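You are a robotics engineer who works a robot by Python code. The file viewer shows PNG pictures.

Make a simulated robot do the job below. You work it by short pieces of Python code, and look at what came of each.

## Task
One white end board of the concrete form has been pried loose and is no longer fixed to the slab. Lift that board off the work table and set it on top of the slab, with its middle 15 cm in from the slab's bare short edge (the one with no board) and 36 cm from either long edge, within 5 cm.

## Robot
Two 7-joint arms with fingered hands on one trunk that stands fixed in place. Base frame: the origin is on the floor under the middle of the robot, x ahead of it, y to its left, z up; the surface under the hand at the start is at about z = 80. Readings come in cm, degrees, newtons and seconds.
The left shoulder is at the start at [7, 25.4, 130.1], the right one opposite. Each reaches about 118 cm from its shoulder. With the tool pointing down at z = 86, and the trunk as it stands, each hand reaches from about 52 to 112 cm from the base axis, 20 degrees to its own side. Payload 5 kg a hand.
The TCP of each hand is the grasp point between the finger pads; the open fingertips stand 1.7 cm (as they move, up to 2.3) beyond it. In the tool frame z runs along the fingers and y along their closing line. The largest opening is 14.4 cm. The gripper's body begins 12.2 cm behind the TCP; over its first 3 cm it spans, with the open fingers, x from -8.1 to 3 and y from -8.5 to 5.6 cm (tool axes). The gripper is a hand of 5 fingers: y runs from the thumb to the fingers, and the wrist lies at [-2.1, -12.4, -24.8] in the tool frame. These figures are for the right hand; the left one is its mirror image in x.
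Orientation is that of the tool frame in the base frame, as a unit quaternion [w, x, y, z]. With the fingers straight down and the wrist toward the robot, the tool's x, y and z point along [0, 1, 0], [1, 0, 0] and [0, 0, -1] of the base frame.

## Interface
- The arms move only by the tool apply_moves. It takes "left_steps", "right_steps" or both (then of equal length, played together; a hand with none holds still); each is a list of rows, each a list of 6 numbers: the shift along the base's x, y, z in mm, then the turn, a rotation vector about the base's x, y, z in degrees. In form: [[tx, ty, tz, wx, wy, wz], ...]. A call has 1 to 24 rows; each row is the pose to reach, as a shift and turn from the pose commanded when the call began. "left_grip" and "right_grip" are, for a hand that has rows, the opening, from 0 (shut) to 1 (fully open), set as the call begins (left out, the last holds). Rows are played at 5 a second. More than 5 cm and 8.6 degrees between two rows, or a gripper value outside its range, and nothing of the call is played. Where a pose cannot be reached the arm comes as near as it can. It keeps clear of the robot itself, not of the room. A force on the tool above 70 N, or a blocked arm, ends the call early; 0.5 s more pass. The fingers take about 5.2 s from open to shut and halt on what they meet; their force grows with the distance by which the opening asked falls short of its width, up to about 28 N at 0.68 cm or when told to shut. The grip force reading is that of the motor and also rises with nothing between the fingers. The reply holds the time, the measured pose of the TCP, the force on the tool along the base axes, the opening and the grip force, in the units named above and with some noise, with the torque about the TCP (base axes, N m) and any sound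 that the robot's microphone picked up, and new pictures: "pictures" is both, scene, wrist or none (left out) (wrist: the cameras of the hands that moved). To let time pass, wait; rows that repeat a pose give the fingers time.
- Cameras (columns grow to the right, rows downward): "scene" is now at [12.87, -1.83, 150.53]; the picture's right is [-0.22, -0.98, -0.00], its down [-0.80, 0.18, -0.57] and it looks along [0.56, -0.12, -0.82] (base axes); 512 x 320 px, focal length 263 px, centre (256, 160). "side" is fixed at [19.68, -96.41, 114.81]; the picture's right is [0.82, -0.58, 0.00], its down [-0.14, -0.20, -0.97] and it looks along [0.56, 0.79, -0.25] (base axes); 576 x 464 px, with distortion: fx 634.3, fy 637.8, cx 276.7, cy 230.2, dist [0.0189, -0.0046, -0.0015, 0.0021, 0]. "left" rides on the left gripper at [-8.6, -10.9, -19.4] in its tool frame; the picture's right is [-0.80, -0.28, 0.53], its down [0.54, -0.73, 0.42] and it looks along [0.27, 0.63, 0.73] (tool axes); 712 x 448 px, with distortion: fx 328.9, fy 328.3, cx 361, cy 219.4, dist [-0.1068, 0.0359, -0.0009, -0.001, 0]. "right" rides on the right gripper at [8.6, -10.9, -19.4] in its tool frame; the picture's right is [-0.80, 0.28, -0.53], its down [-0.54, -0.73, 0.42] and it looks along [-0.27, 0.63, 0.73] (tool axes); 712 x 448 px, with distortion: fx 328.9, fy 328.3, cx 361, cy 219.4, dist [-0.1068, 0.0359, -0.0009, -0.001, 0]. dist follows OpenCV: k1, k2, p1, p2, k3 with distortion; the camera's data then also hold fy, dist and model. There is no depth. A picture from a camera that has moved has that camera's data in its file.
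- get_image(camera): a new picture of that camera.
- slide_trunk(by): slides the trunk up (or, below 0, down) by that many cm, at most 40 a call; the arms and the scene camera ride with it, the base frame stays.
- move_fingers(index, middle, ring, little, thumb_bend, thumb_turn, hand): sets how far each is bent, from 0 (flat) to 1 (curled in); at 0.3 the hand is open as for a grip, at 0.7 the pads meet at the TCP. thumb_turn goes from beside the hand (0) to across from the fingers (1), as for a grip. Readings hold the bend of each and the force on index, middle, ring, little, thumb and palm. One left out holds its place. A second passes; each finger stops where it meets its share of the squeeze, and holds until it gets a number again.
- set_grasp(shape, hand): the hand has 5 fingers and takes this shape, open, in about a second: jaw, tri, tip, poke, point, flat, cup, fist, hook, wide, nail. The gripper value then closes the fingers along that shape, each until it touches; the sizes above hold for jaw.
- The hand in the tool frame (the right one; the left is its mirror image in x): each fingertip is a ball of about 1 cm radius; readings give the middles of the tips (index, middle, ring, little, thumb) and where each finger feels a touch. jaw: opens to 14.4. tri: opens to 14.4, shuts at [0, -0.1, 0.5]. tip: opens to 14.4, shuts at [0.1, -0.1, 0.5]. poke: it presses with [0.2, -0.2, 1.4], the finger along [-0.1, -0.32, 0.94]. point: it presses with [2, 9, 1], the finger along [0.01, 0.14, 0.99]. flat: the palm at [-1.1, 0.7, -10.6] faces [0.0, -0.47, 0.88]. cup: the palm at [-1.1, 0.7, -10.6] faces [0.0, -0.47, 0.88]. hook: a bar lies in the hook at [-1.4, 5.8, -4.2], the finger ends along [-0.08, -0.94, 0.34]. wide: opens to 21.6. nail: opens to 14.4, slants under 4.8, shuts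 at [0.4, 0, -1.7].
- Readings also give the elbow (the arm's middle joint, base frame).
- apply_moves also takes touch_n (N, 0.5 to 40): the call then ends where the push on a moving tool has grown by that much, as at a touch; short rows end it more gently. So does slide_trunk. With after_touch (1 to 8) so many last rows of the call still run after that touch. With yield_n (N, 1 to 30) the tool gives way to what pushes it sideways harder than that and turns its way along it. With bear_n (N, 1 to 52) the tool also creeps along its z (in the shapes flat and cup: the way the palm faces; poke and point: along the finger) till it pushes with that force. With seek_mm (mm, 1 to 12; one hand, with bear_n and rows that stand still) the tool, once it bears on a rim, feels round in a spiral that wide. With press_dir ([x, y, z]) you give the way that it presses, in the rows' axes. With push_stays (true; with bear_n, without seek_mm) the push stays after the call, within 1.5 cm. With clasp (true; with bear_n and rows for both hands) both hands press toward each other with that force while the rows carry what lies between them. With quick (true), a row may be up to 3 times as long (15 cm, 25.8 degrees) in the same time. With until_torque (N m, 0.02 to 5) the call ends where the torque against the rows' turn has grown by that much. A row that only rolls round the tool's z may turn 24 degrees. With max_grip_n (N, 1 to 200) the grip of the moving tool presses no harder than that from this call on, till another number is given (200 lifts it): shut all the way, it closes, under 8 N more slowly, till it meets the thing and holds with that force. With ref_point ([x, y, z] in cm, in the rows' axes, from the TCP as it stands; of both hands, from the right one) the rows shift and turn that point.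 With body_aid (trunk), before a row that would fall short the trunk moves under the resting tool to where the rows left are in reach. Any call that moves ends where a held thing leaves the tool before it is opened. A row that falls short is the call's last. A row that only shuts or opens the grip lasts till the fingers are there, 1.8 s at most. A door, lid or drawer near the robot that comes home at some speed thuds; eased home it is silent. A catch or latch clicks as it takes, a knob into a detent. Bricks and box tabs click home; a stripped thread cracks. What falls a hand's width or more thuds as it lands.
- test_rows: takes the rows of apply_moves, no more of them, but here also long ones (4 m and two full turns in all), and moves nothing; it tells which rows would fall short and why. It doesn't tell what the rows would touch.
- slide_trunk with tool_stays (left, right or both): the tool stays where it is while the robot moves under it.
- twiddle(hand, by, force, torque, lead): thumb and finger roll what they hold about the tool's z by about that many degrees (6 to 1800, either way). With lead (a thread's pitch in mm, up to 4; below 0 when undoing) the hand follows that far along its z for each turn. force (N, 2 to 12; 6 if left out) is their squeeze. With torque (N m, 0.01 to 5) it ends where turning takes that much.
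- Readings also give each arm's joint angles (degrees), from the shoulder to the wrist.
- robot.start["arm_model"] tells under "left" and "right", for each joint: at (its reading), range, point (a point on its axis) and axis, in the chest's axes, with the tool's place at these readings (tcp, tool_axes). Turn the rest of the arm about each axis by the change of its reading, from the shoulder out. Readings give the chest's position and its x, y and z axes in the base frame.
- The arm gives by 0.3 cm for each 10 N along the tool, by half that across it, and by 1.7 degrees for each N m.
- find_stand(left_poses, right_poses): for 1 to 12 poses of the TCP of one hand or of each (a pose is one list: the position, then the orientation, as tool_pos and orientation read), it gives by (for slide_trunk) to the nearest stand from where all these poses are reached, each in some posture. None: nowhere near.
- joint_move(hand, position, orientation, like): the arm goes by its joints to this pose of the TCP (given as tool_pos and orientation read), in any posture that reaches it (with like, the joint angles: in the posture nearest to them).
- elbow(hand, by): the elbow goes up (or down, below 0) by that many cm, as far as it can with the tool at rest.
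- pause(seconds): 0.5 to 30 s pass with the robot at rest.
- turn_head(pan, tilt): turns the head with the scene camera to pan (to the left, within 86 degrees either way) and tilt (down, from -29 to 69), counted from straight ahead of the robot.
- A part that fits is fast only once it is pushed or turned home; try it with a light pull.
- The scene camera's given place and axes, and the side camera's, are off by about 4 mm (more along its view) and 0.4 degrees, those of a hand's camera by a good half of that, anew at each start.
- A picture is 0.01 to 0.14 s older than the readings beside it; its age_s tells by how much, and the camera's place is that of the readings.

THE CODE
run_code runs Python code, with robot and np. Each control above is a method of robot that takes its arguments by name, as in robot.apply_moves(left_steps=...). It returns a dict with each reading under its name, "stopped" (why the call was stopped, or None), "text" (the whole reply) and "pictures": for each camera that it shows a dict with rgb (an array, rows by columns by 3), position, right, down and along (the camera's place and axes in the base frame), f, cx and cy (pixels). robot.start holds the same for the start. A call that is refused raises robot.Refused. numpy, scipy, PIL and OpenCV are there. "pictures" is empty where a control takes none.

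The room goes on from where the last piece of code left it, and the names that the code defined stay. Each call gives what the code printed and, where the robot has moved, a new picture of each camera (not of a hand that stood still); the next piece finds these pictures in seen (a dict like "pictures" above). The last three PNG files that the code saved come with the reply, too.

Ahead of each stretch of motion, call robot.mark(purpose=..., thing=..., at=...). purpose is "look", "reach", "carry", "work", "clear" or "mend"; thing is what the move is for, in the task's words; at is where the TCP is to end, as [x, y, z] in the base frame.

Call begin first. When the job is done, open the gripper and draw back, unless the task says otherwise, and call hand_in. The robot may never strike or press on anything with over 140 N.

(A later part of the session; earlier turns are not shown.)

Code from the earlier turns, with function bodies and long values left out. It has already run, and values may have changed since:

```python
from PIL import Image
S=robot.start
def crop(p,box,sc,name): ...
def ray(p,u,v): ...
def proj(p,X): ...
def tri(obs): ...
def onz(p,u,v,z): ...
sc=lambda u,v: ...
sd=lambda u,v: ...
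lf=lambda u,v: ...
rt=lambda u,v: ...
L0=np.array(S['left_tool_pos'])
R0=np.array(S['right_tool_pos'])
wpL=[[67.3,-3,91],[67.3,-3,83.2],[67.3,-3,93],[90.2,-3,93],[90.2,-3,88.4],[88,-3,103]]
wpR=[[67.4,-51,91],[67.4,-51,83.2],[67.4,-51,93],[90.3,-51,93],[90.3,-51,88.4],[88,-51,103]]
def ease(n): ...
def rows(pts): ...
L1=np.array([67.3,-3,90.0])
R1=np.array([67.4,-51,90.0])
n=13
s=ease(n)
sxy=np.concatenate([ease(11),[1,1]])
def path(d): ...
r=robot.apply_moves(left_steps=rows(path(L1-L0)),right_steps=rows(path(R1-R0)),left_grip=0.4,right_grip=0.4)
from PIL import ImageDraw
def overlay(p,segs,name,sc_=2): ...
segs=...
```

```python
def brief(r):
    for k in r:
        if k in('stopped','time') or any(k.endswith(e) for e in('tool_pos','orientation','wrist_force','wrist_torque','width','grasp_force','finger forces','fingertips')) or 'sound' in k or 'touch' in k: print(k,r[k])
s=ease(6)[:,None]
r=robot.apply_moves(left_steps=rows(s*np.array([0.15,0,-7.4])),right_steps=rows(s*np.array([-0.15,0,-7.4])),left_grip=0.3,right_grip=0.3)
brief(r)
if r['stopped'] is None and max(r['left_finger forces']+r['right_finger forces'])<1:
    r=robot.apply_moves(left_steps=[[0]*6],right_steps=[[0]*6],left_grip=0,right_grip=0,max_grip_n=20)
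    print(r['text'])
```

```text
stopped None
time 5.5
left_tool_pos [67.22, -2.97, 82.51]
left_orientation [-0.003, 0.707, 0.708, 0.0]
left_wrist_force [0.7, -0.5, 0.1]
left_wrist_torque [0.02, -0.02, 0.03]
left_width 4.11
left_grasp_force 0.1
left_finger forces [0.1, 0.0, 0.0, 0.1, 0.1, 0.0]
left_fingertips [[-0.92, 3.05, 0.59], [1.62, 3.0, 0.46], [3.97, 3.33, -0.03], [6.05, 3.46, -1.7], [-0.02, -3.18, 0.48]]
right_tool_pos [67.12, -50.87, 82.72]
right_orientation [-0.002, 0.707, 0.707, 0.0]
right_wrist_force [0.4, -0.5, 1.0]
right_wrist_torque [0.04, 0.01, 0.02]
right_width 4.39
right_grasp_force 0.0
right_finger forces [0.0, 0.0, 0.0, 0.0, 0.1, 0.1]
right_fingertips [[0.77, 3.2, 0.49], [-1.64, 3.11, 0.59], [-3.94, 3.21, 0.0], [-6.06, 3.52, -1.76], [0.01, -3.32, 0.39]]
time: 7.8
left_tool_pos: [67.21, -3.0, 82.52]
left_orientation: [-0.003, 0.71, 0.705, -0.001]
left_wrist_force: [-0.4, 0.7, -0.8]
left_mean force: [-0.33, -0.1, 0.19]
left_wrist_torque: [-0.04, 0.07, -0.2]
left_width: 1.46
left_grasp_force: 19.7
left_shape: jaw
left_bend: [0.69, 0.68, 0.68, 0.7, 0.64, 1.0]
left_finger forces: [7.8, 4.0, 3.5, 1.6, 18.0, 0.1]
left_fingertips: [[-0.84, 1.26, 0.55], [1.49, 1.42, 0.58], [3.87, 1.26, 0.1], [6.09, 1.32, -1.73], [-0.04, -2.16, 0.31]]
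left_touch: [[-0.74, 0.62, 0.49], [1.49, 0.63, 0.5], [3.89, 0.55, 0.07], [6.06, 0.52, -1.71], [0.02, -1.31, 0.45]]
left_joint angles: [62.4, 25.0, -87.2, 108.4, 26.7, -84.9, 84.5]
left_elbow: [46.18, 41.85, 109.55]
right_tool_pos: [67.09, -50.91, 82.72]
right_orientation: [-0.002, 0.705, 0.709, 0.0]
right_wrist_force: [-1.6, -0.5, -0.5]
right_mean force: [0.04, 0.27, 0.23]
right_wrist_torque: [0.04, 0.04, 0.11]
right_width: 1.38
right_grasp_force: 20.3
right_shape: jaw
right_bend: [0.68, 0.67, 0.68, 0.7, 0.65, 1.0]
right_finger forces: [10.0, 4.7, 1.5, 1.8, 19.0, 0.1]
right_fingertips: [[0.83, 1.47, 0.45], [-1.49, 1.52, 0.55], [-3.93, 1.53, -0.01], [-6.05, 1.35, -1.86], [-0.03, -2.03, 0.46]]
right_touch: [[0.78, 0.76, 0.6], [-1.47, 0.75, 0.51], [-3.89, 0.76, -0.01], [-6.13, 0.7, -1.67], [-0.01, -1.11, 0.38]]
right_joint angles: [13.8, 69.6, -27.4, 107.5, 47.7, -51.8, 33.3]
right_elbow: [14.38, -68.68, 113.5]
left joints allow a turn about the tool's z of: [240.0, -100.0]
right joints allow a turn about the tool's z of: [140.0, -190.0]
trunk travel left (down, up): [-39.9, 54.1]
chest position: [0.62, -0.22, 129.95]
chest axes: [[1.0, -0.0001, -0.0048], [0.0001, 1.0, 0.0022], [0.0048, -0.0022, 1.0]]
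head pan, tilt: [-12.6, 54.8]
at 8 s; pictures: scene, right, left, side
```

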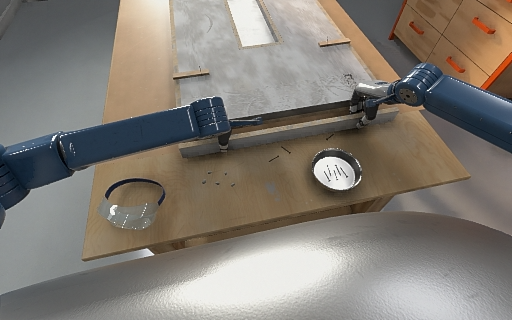

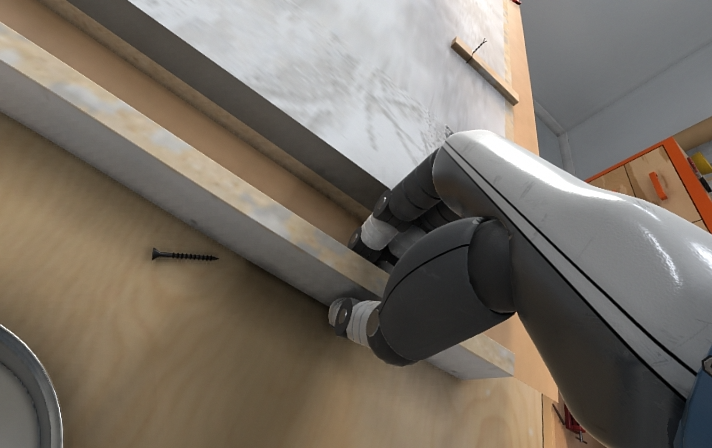

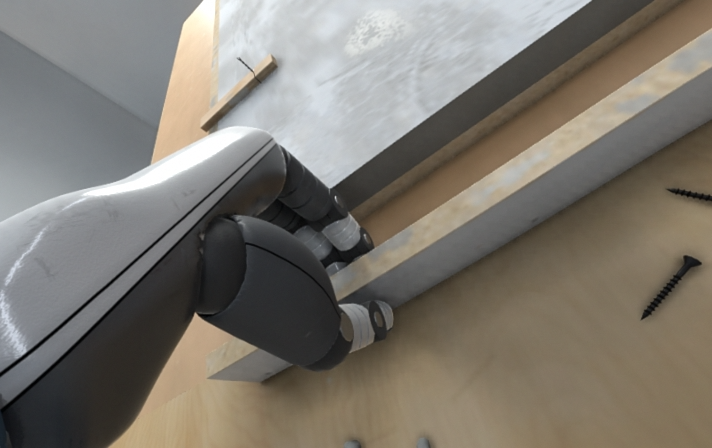

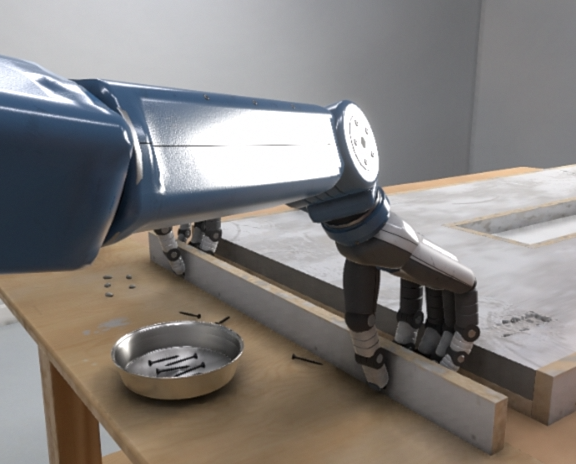

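```python
G=r
n=19
z=np.concatenate([10.5*ease(8),np.full(4,10.5),10.5-3.1*ease(7)])
x=np.concatenate([np.zeros(5),23.2*ease(13),[23.2]])
pts=np.stack([x,np.zeros(n),z],1)
robot.mark(purpose='carry',thing='loose white end board',at=[90.3,-50.9,88.1])
r=robot.apply_moves(left_steps=rows(pts),right_steps=rows(pts))
print(r['text'])
```

```text
time: 12.0
left_tool_pos: [90.54, -3.07, 89.97]
left_orientation: [-0.002, 0.71, 0.705, -0.001]
left_wrist_force: [-1.0, -1.6, -2.1]
left_wrist_torque: [-0.06, -0.01, -0.2]
left_width: 1.37
left_grasp_force: 19.8
left_shape: jaw
left_bend: [0.68, 0.68, 0.69, 0.7, 0.64, 1.0]
left_finger forces: [8.2, 3.5, 4.2, 1.3, 17.6, 0.1]
left_fingertips: [[-0.89, 1.25, 0.46], [1.57, 1.32, 0.53], [3.88, 1.35, 0.01], [6.11, 1.15, -1.69], [-0.04, -2.16, 0.31]]
left_touch: [[-0.88, 0.58, 0.6], [1.57, 0.68, 0.56], [3.91, 0.62, 0.08], [6.06, 0.57, -1.67], [-0.02, -1.36, 0.45]]
left_joint angles: [72.3, 14.8, -80.2, 73.4, 39.7, -70.5, 62.5]
left_elbow: [51.23, 34.29, 116.61]
right_tool_pos: [90.32, -50.98, 90.14]
right_orientation: [-0.003, 0.705, 0.709, 0.0]
right_wrist_force: [0.1, 1.2, -2.7]
right_wrist_torque: [0.02, -0.02, 0.2]
right_width: 1.29
right_grasp_force: 20.0
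right_shape: jaw
right_bend: [0.68, 0.67, 0.68, 0.7, 0.65, 1.0]
right_finger forces: [10.0, 5.2, 1.2, 2.2, 18.5, 0.1]
right_fingertips: [[0.75, 1.51, 0.66], [-1.49, 1.52, 0.55], [-3.93, 1.47, -0.02], [-6.12, 1.35, -1.87], [-0.03, -2.03, 0.46]]
right_touch: [[0.82, 0.7, 0.66], [-1.58, 0.64, 0.63], [-4.0, 0.66, -0.05], [-6.06, 0.68, -1.74], [0.04, -1.21, 0.3]]
right_joint angles: [48.2, 45.2, -34.2, 72.5, 49.5, -64.4, 10.1]
right_elbow: [34.59, -56.96, 109.06]
left joints allow a turn about the tool's z of: [90.0, -80.0]
right joints allow a turn about the tool's z of: [120.0, -60.0]
trunk travel left (down, up): [-39.9, 54.1]
chest position: [0.91, -0.27, 130.1]
chest axes: [[1.0, 0.0001, -0.0074], [0.0, 1.0, 0.0023], [0.0074, -0.0023, 1.0]]
head pan, tilt: [-12.6, 54.8]
at 12 s; pictures: scene, right, left, side
```

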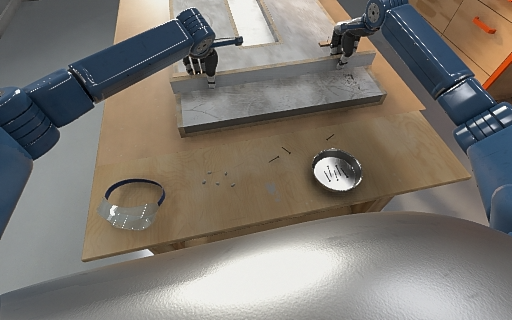

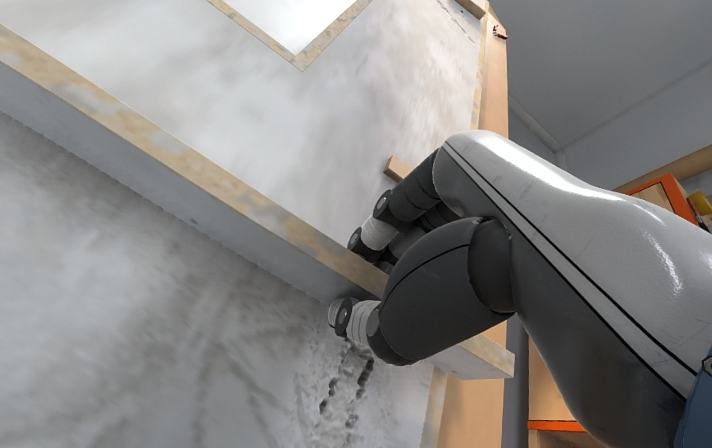

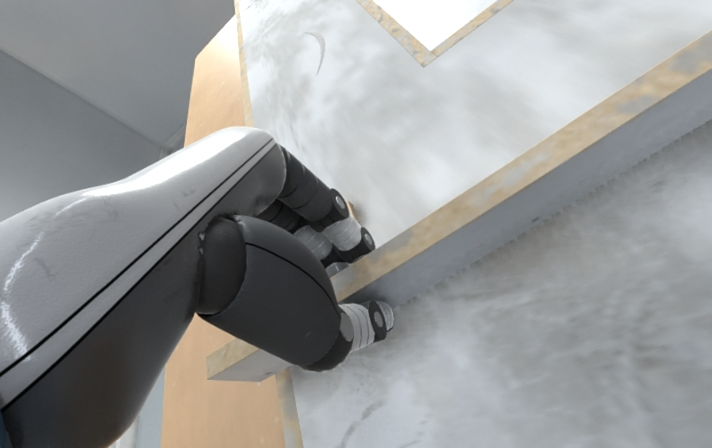

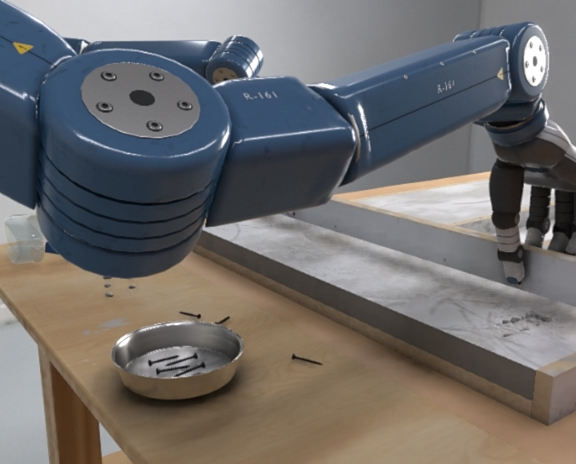

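```python
dz=np.array([0.45,0.9,1.3,1.6,1.8,1.95,2.1,2.22,2.34,2.46,2.58,2.7])
pts=np.stack([0*dz,0*dz,-dz],1)
r=robot.apply_moves(left_steps=rows(pts),right_steps=rows(pts),touch_n=4)
print(r['text'])
```

```text
time: 14.2
left_tool_pos: [90.7, -2.92, 88.04]
left_orientation: [-0.001, 0.708, 0.706, -0.002]
left_wrist_force: [-0.8, 1.5, -0.7]
left_wrist_torque: [-0.07, 0.02, -0.21]
left_width: 1.26
left_grasp_force: 20.2
left_shape: jaw
left_bend: [0.69, 0.68, 0.69, 0.7, 0.64, 1.0]
left_finger forces: [8.1, 3.6, 4.4, 1.8, 18.6, 0.1]
left_fingertips: [[-0.89, 1.25, 0.46], [1.63, 1.39, 0.58], [3.88, 1.35, 0.01], [6.04, 1.33, -1.67], [-0.04, -2.16, 0.31]]
left_touch: [[-0.95, 0.58, 0.61], [1.54, 0.6, 0.6], [3.92, 0.59, 0.01], [6.06, 0.48, -1.67], [0.02, -1.33, 0.42]]
left_joint angles: [71.0, 14.3, -80.3, 71.9, 38.7, -69.2, 62.5]
left_elbow: [51.14, 33.25, 115.82]
right_tool_pos: [90.38, -50.82, 88.1]
right_orientation: [-0.002, 0.706, 0.708, 0.0]
right_wrist_force: [0.1, -1.6, -1.3]
right_wrist_torque: [-0.01, 0.0, 0.18]
right_width: 1.24
right_grasp_force: 19.9
right_shape: jaw
right_bend: [0.68, 0.67, 0.68, 0.7, 0.65, 1.0]
right_finger forces: [10.0, 6.1, 0.9, 1.8, 19.0, 0.0]
right_fingertips: [[0.75, 1.51, 0.66], [-1.59, 1.48, 0.46], [-3.8, 1.64, 0.02], [-6.07, 1.39, -1.66], [-0.03, -2.03, 0.46]]
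right_touch: [[0.8, 0.72, 0.58], [-1.6, 0.77, 0.63], [-3.83, 0.65, 0.02], [-6.07, 0.66, -1.7], [-0.02, -1.15, 0.4]]
right_joint angles: [47.1, 44.6, -34.3, 71.5, 48.8, -62.7, 10.1]
right_elbow: [34.37, -56.72, 108.71]
left joints allow a turn about the tool's z of: [90.0, -70.0]
right joints allow a turn about the tool's z of: [120.0, -60.0]
trunk travel left (down, up): [-39.9, 54.1]
chest position: [0.86, -0.25, 130.1]
chest axes: [[1.0, 0.0, -0.007], [0.0, 1.0, 0.0021], [0.007, -0.0021, 1.0]]
head pan, tilt: [-12.6, 54.8]
stopped in row 9 (right hand): the force on the tool changed by as much as was asked; the commanded pose now lies on the row's line, as far along as the tool got
at 14 s; pictures: scene, right, left, side
```

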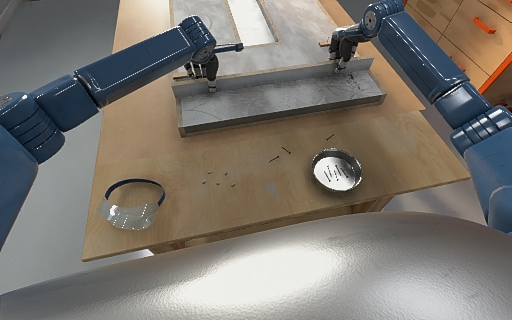

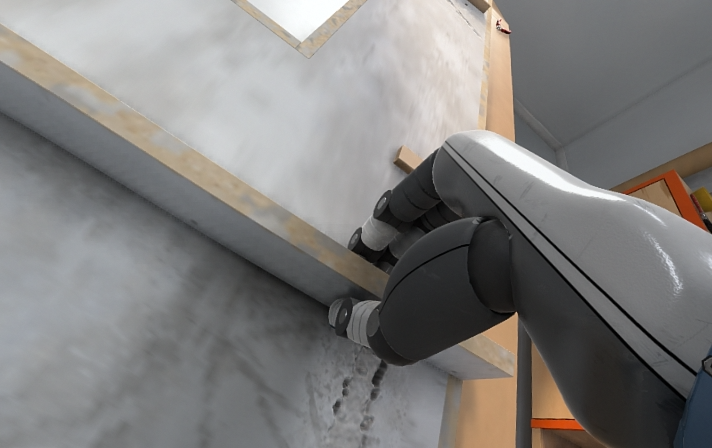

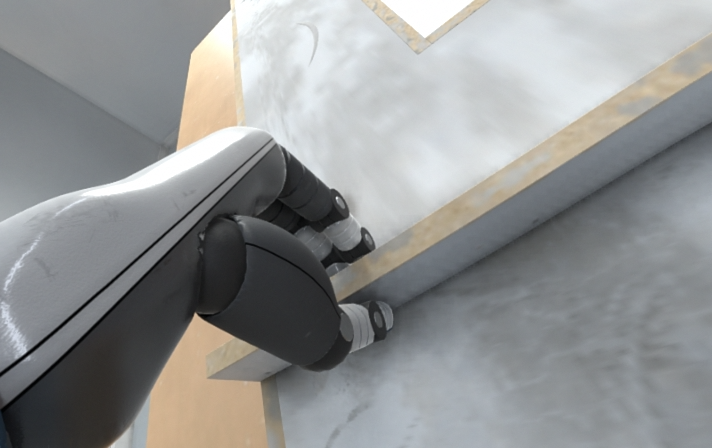

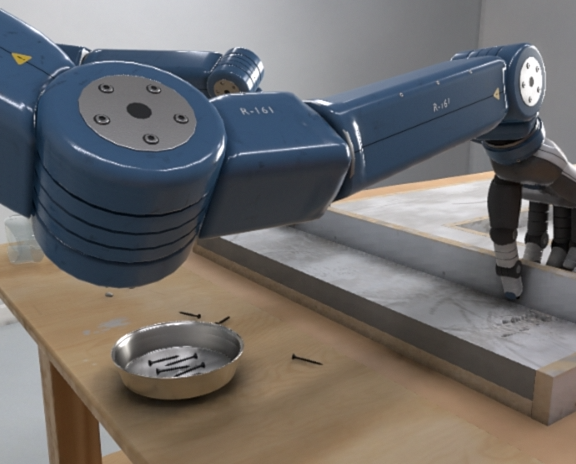

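```python
robot.mark(purpose='clear',thing='loose white end board',at=[76.4,-50.9,105.0])
r=robot.apply_moves(left_steps=[[0]*6],right_steps=[[0]*6],left_grip=0.4,right_grip=0.4)
brief(r)
if r['stopped'] is None and min(r['left_width'],r['right_width'])>4 and max(r['left_finger forces']+r['right_finger forces'])<1:
    z=np.concatenate([17*ease(10),[17,17]])
    x=np.concatenate([np.zeros(4),-14*ease(8)])
    pts=np.stack([x,0*x,z],1)
    r=robot.apply_moves(left_steps=rows(pts),right_steps=rows(pts),left_grip=0.7,right_grip=0.7)
    print(r['text'])
```

```text
stopped None
time 16.0
left_tool_pos [90.66, -2.97, 88.06]
left_orientation [0.0, 0.707, 0.708, -0.001]
left_wrist_force [0.5, -0.5, 0.0]
left_wrist_torque [0.03, 0.0, -0.04]
left_width 5.67
left_grasp_force 0.1
left_finger forces [0.1, 0.1, 0.0, 0.0, 0.0, 0.0]
left_fingertips [[-0.91, 3.91, 0.64], [1.5, 3.88, 0.54], [3.93, 4.04, -0.02], [6.0, 4.29, -1.71], [-0.05, -4.07, 0.42]]
right_tool_pos [90.33, -50.85, 88.14]
right_orientation [-0.002, 0.706, 0.708, 0.0]
right_wrist_force [-0.1, 0.5, 0.9]
right_wrist_torque [0.0, 0.0, 0.03]
right_width 5.61
right_grasp_force 0.1
right_finger forces [0.0, 0.0, 0.0, 0.0, 0.0, 0.0]
right_fingertips [[0.87, 3.77, 0.52], [-1.55, 3.88, 0.61], [-3.9, 3.98, 0.02], [-6.13, 4.22, -1.72], [0.03, -3.97, 0.43]]
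time: 19.0
left_tool_pos: [76.52, -3.14, 105.11]
left_orientation: [0.0, 0.707, 0.708, -0.001]
left_wrist_force: [-0.2, -0.1, -0.3]
left_wrist_torque: [0.0, -0.01, 0.01]
left_width: 10.05
left_grasp_force: 0.1
left_shape: jaw
left_bend: [0.42, 0.42, 0.42, 0.42, 0.42, 0.99]
left_finger forces: [0.0, 0.0, 0.0, 0.0, 0.0, 0.0]
left_fingertips: [[-0.79, 6.02, 0.6], [1.54, 6.02, 0.57], [3.95, 6.13, 0.0], [5.98, 6.26, -1.92], [0.0, -6.15, 0.43]]
left_joint angles: [77.9, 22.1, -74.9, 102.0, 44.8, -92.6, 72.8]
left_elbow: [50.79, 39.9, 121.59]
right_tool_pos: [76.33, -50.84, 105.17]
right_orientation: [-0.001, 0.707, 0.707, 0.001]
right_wrist_force: [0.1, -0.5, 0.1]
right_wrist_torque: [-0.01, -0.02, 0.0]
right_width: 9.98
right_grasp_force: 0.0
right_shape: jaw
right_bend: [0.42, 0.42, 0.42, 0.42, 0.43, 0.99]
right_finger forces: [0.0, 0.0, 0.0, 0.0, 0.0, 0.0]
right_fingertips: [[0.76, 6.03, 0.65], [-1.6, 6.09, 0.59], [-3.89, 6.07, 0.0], [-6.09, 6.29, -1.87], [0.02, -6.21, 0.43]]
right_joint angles: [42.4, 62.2, -26.0, 101.4, 58.2, -78.0, 22.6]
right_elbow: [24.85, -65.89, 114.88]
left joints allow a turn about the tool's z of: [210.0, -120.0]
right joints allow a turn about the tool's z of: [160.0, -180.0]
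trunk travel left (down, up): [-39.9, 54.1]
chest position: [0.81, -0.16, 130.1]
chest axes: [[1.0, 0.0, -0.006], [0.0, 1.0, 0.0022], [0.006, -0.0022, 1.0]]
head pan, tilt: [-12.6, 54.8]
at 19 s; pictures: scene, right, left, side
```

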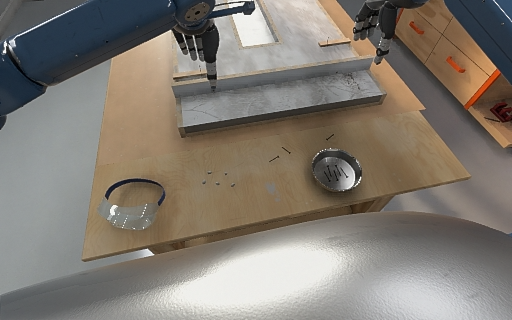

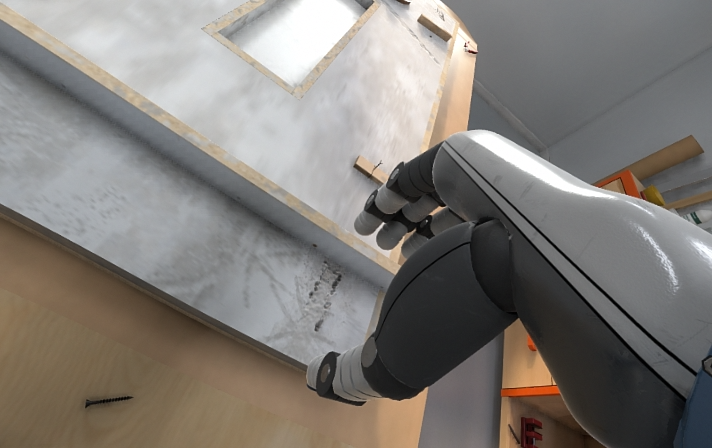

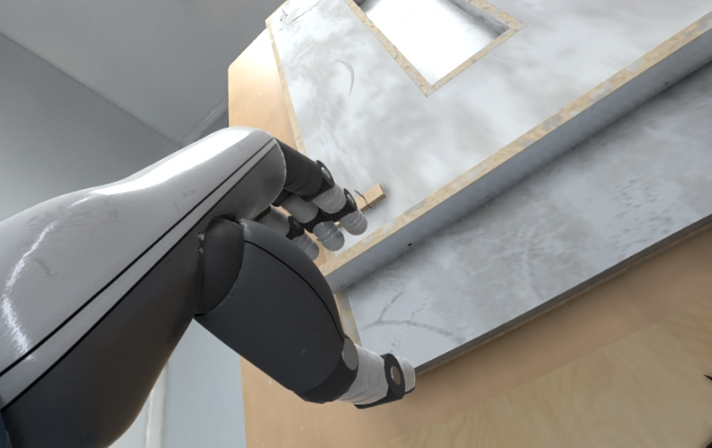

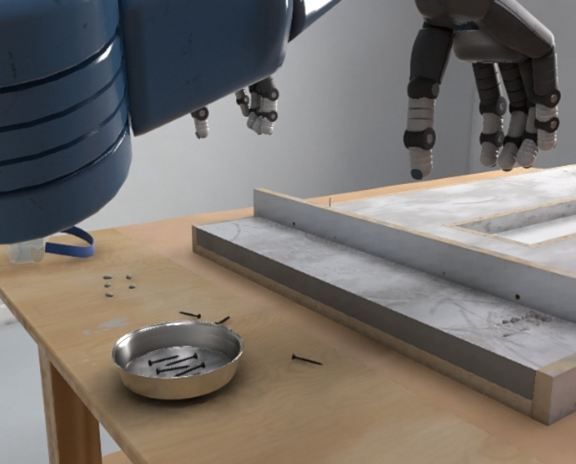

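```python
p=seen['scene'];q=seen['side']
im=Image.fromarray(p['rgb']).crop((150,0,450,200)).resize((1500,1000),Image.BICUBIC);d=ImageDraw.Draw(im)
for X in [[x,y,z] for x in(89.3,91.1) for y in (10.9,-65.1) for z in (85.3,90.7)]:
    u,v=(proj(p,X)[0]+.5-[150,0])*5; d.ellipse([u-3,v-3,u+3,v+3],fill='red')
im.save('f_scene.png')
print('left near top',tri([(p,171,85),(q,253,188)]))
print('right near top',onz(p,374,58,90.7))
segs=[([89.3,11,90.7],[89.3,-65,90.7],'red'),([91.1,11,90.7],[91.1,-65,90.7],'red'),([89.3,11,85.3],[89.3,-65,85.3],'lime'),([75.2,9,85.3],[75.2,-63,85.3],'blue')]
overlay(seen['right'],segs,'o_r.png')
```

```text
left near top (array([90.05, 10.76, 90.92]), [0.3, 0.3])
right near top [ 89.7  -64.91  90.7 ]
at 19 s; pictures: f_scene.png, o_r.png
```

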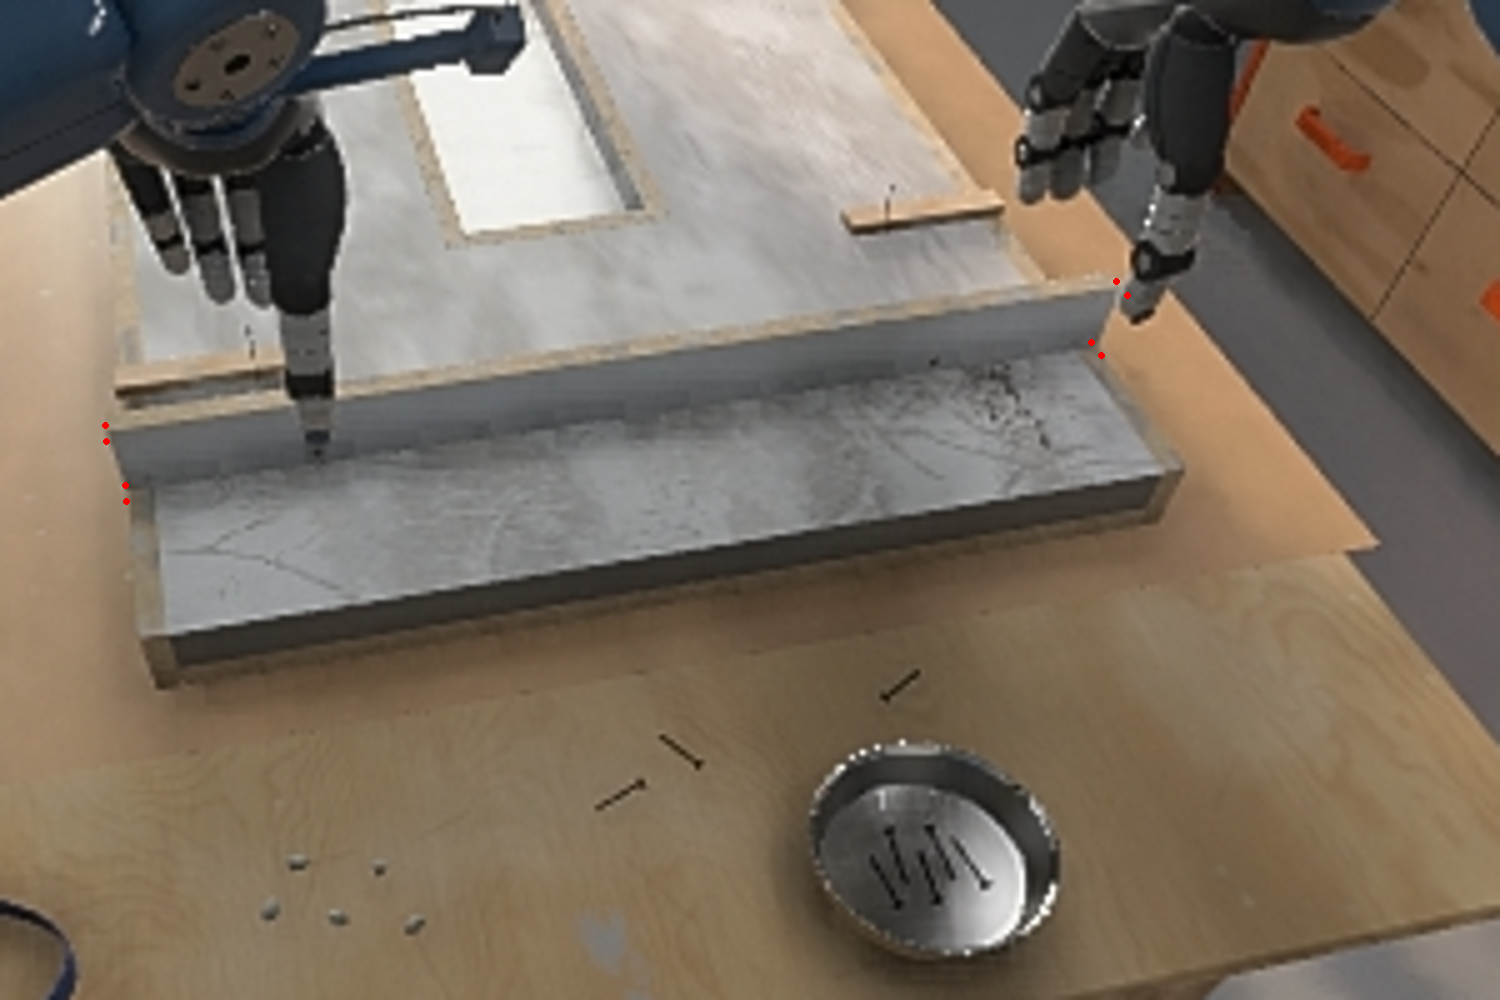

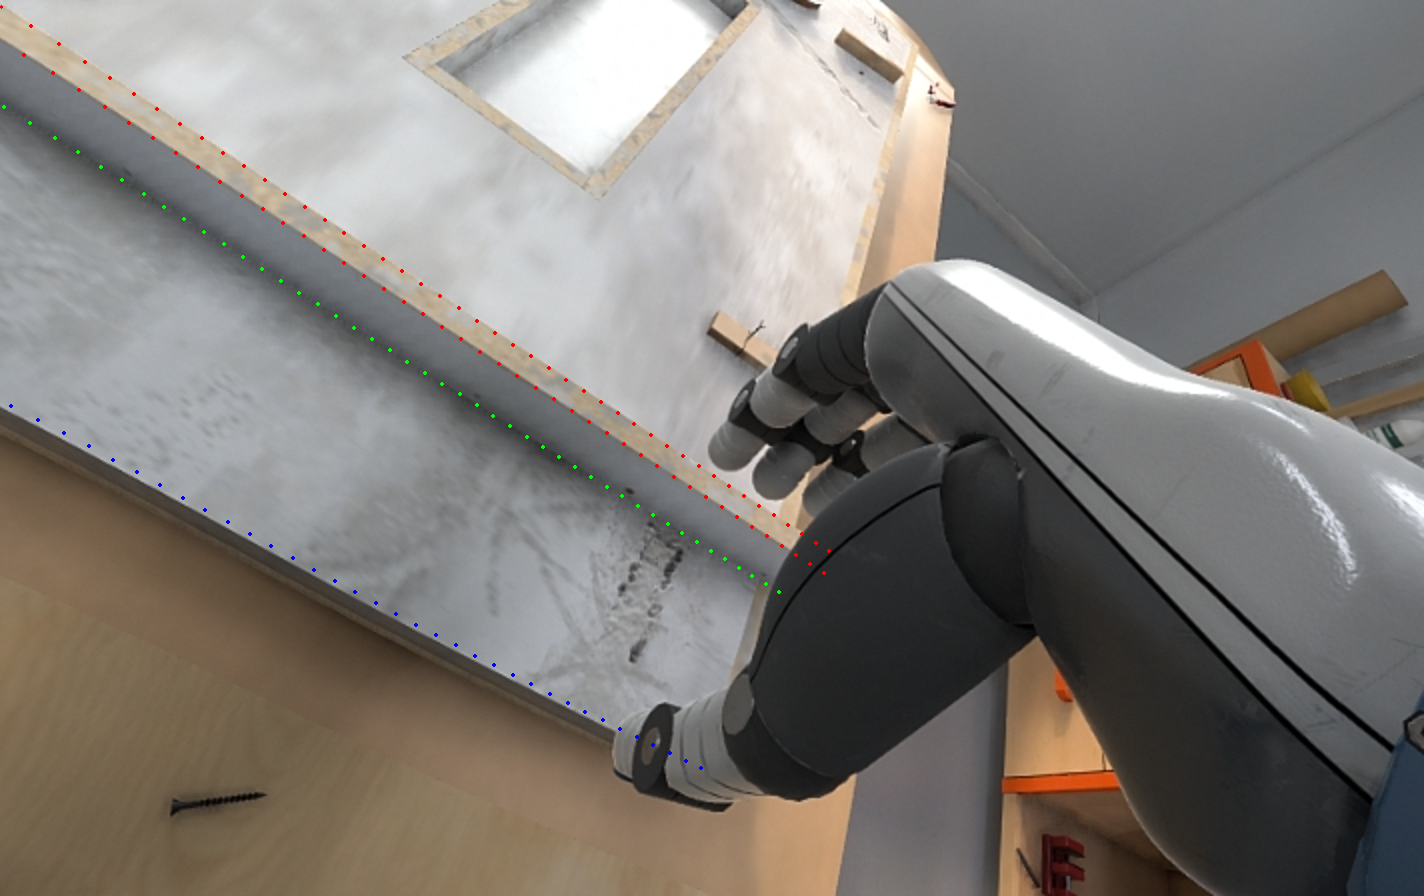

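Request:
hand_in()

```text
Handed in.
```

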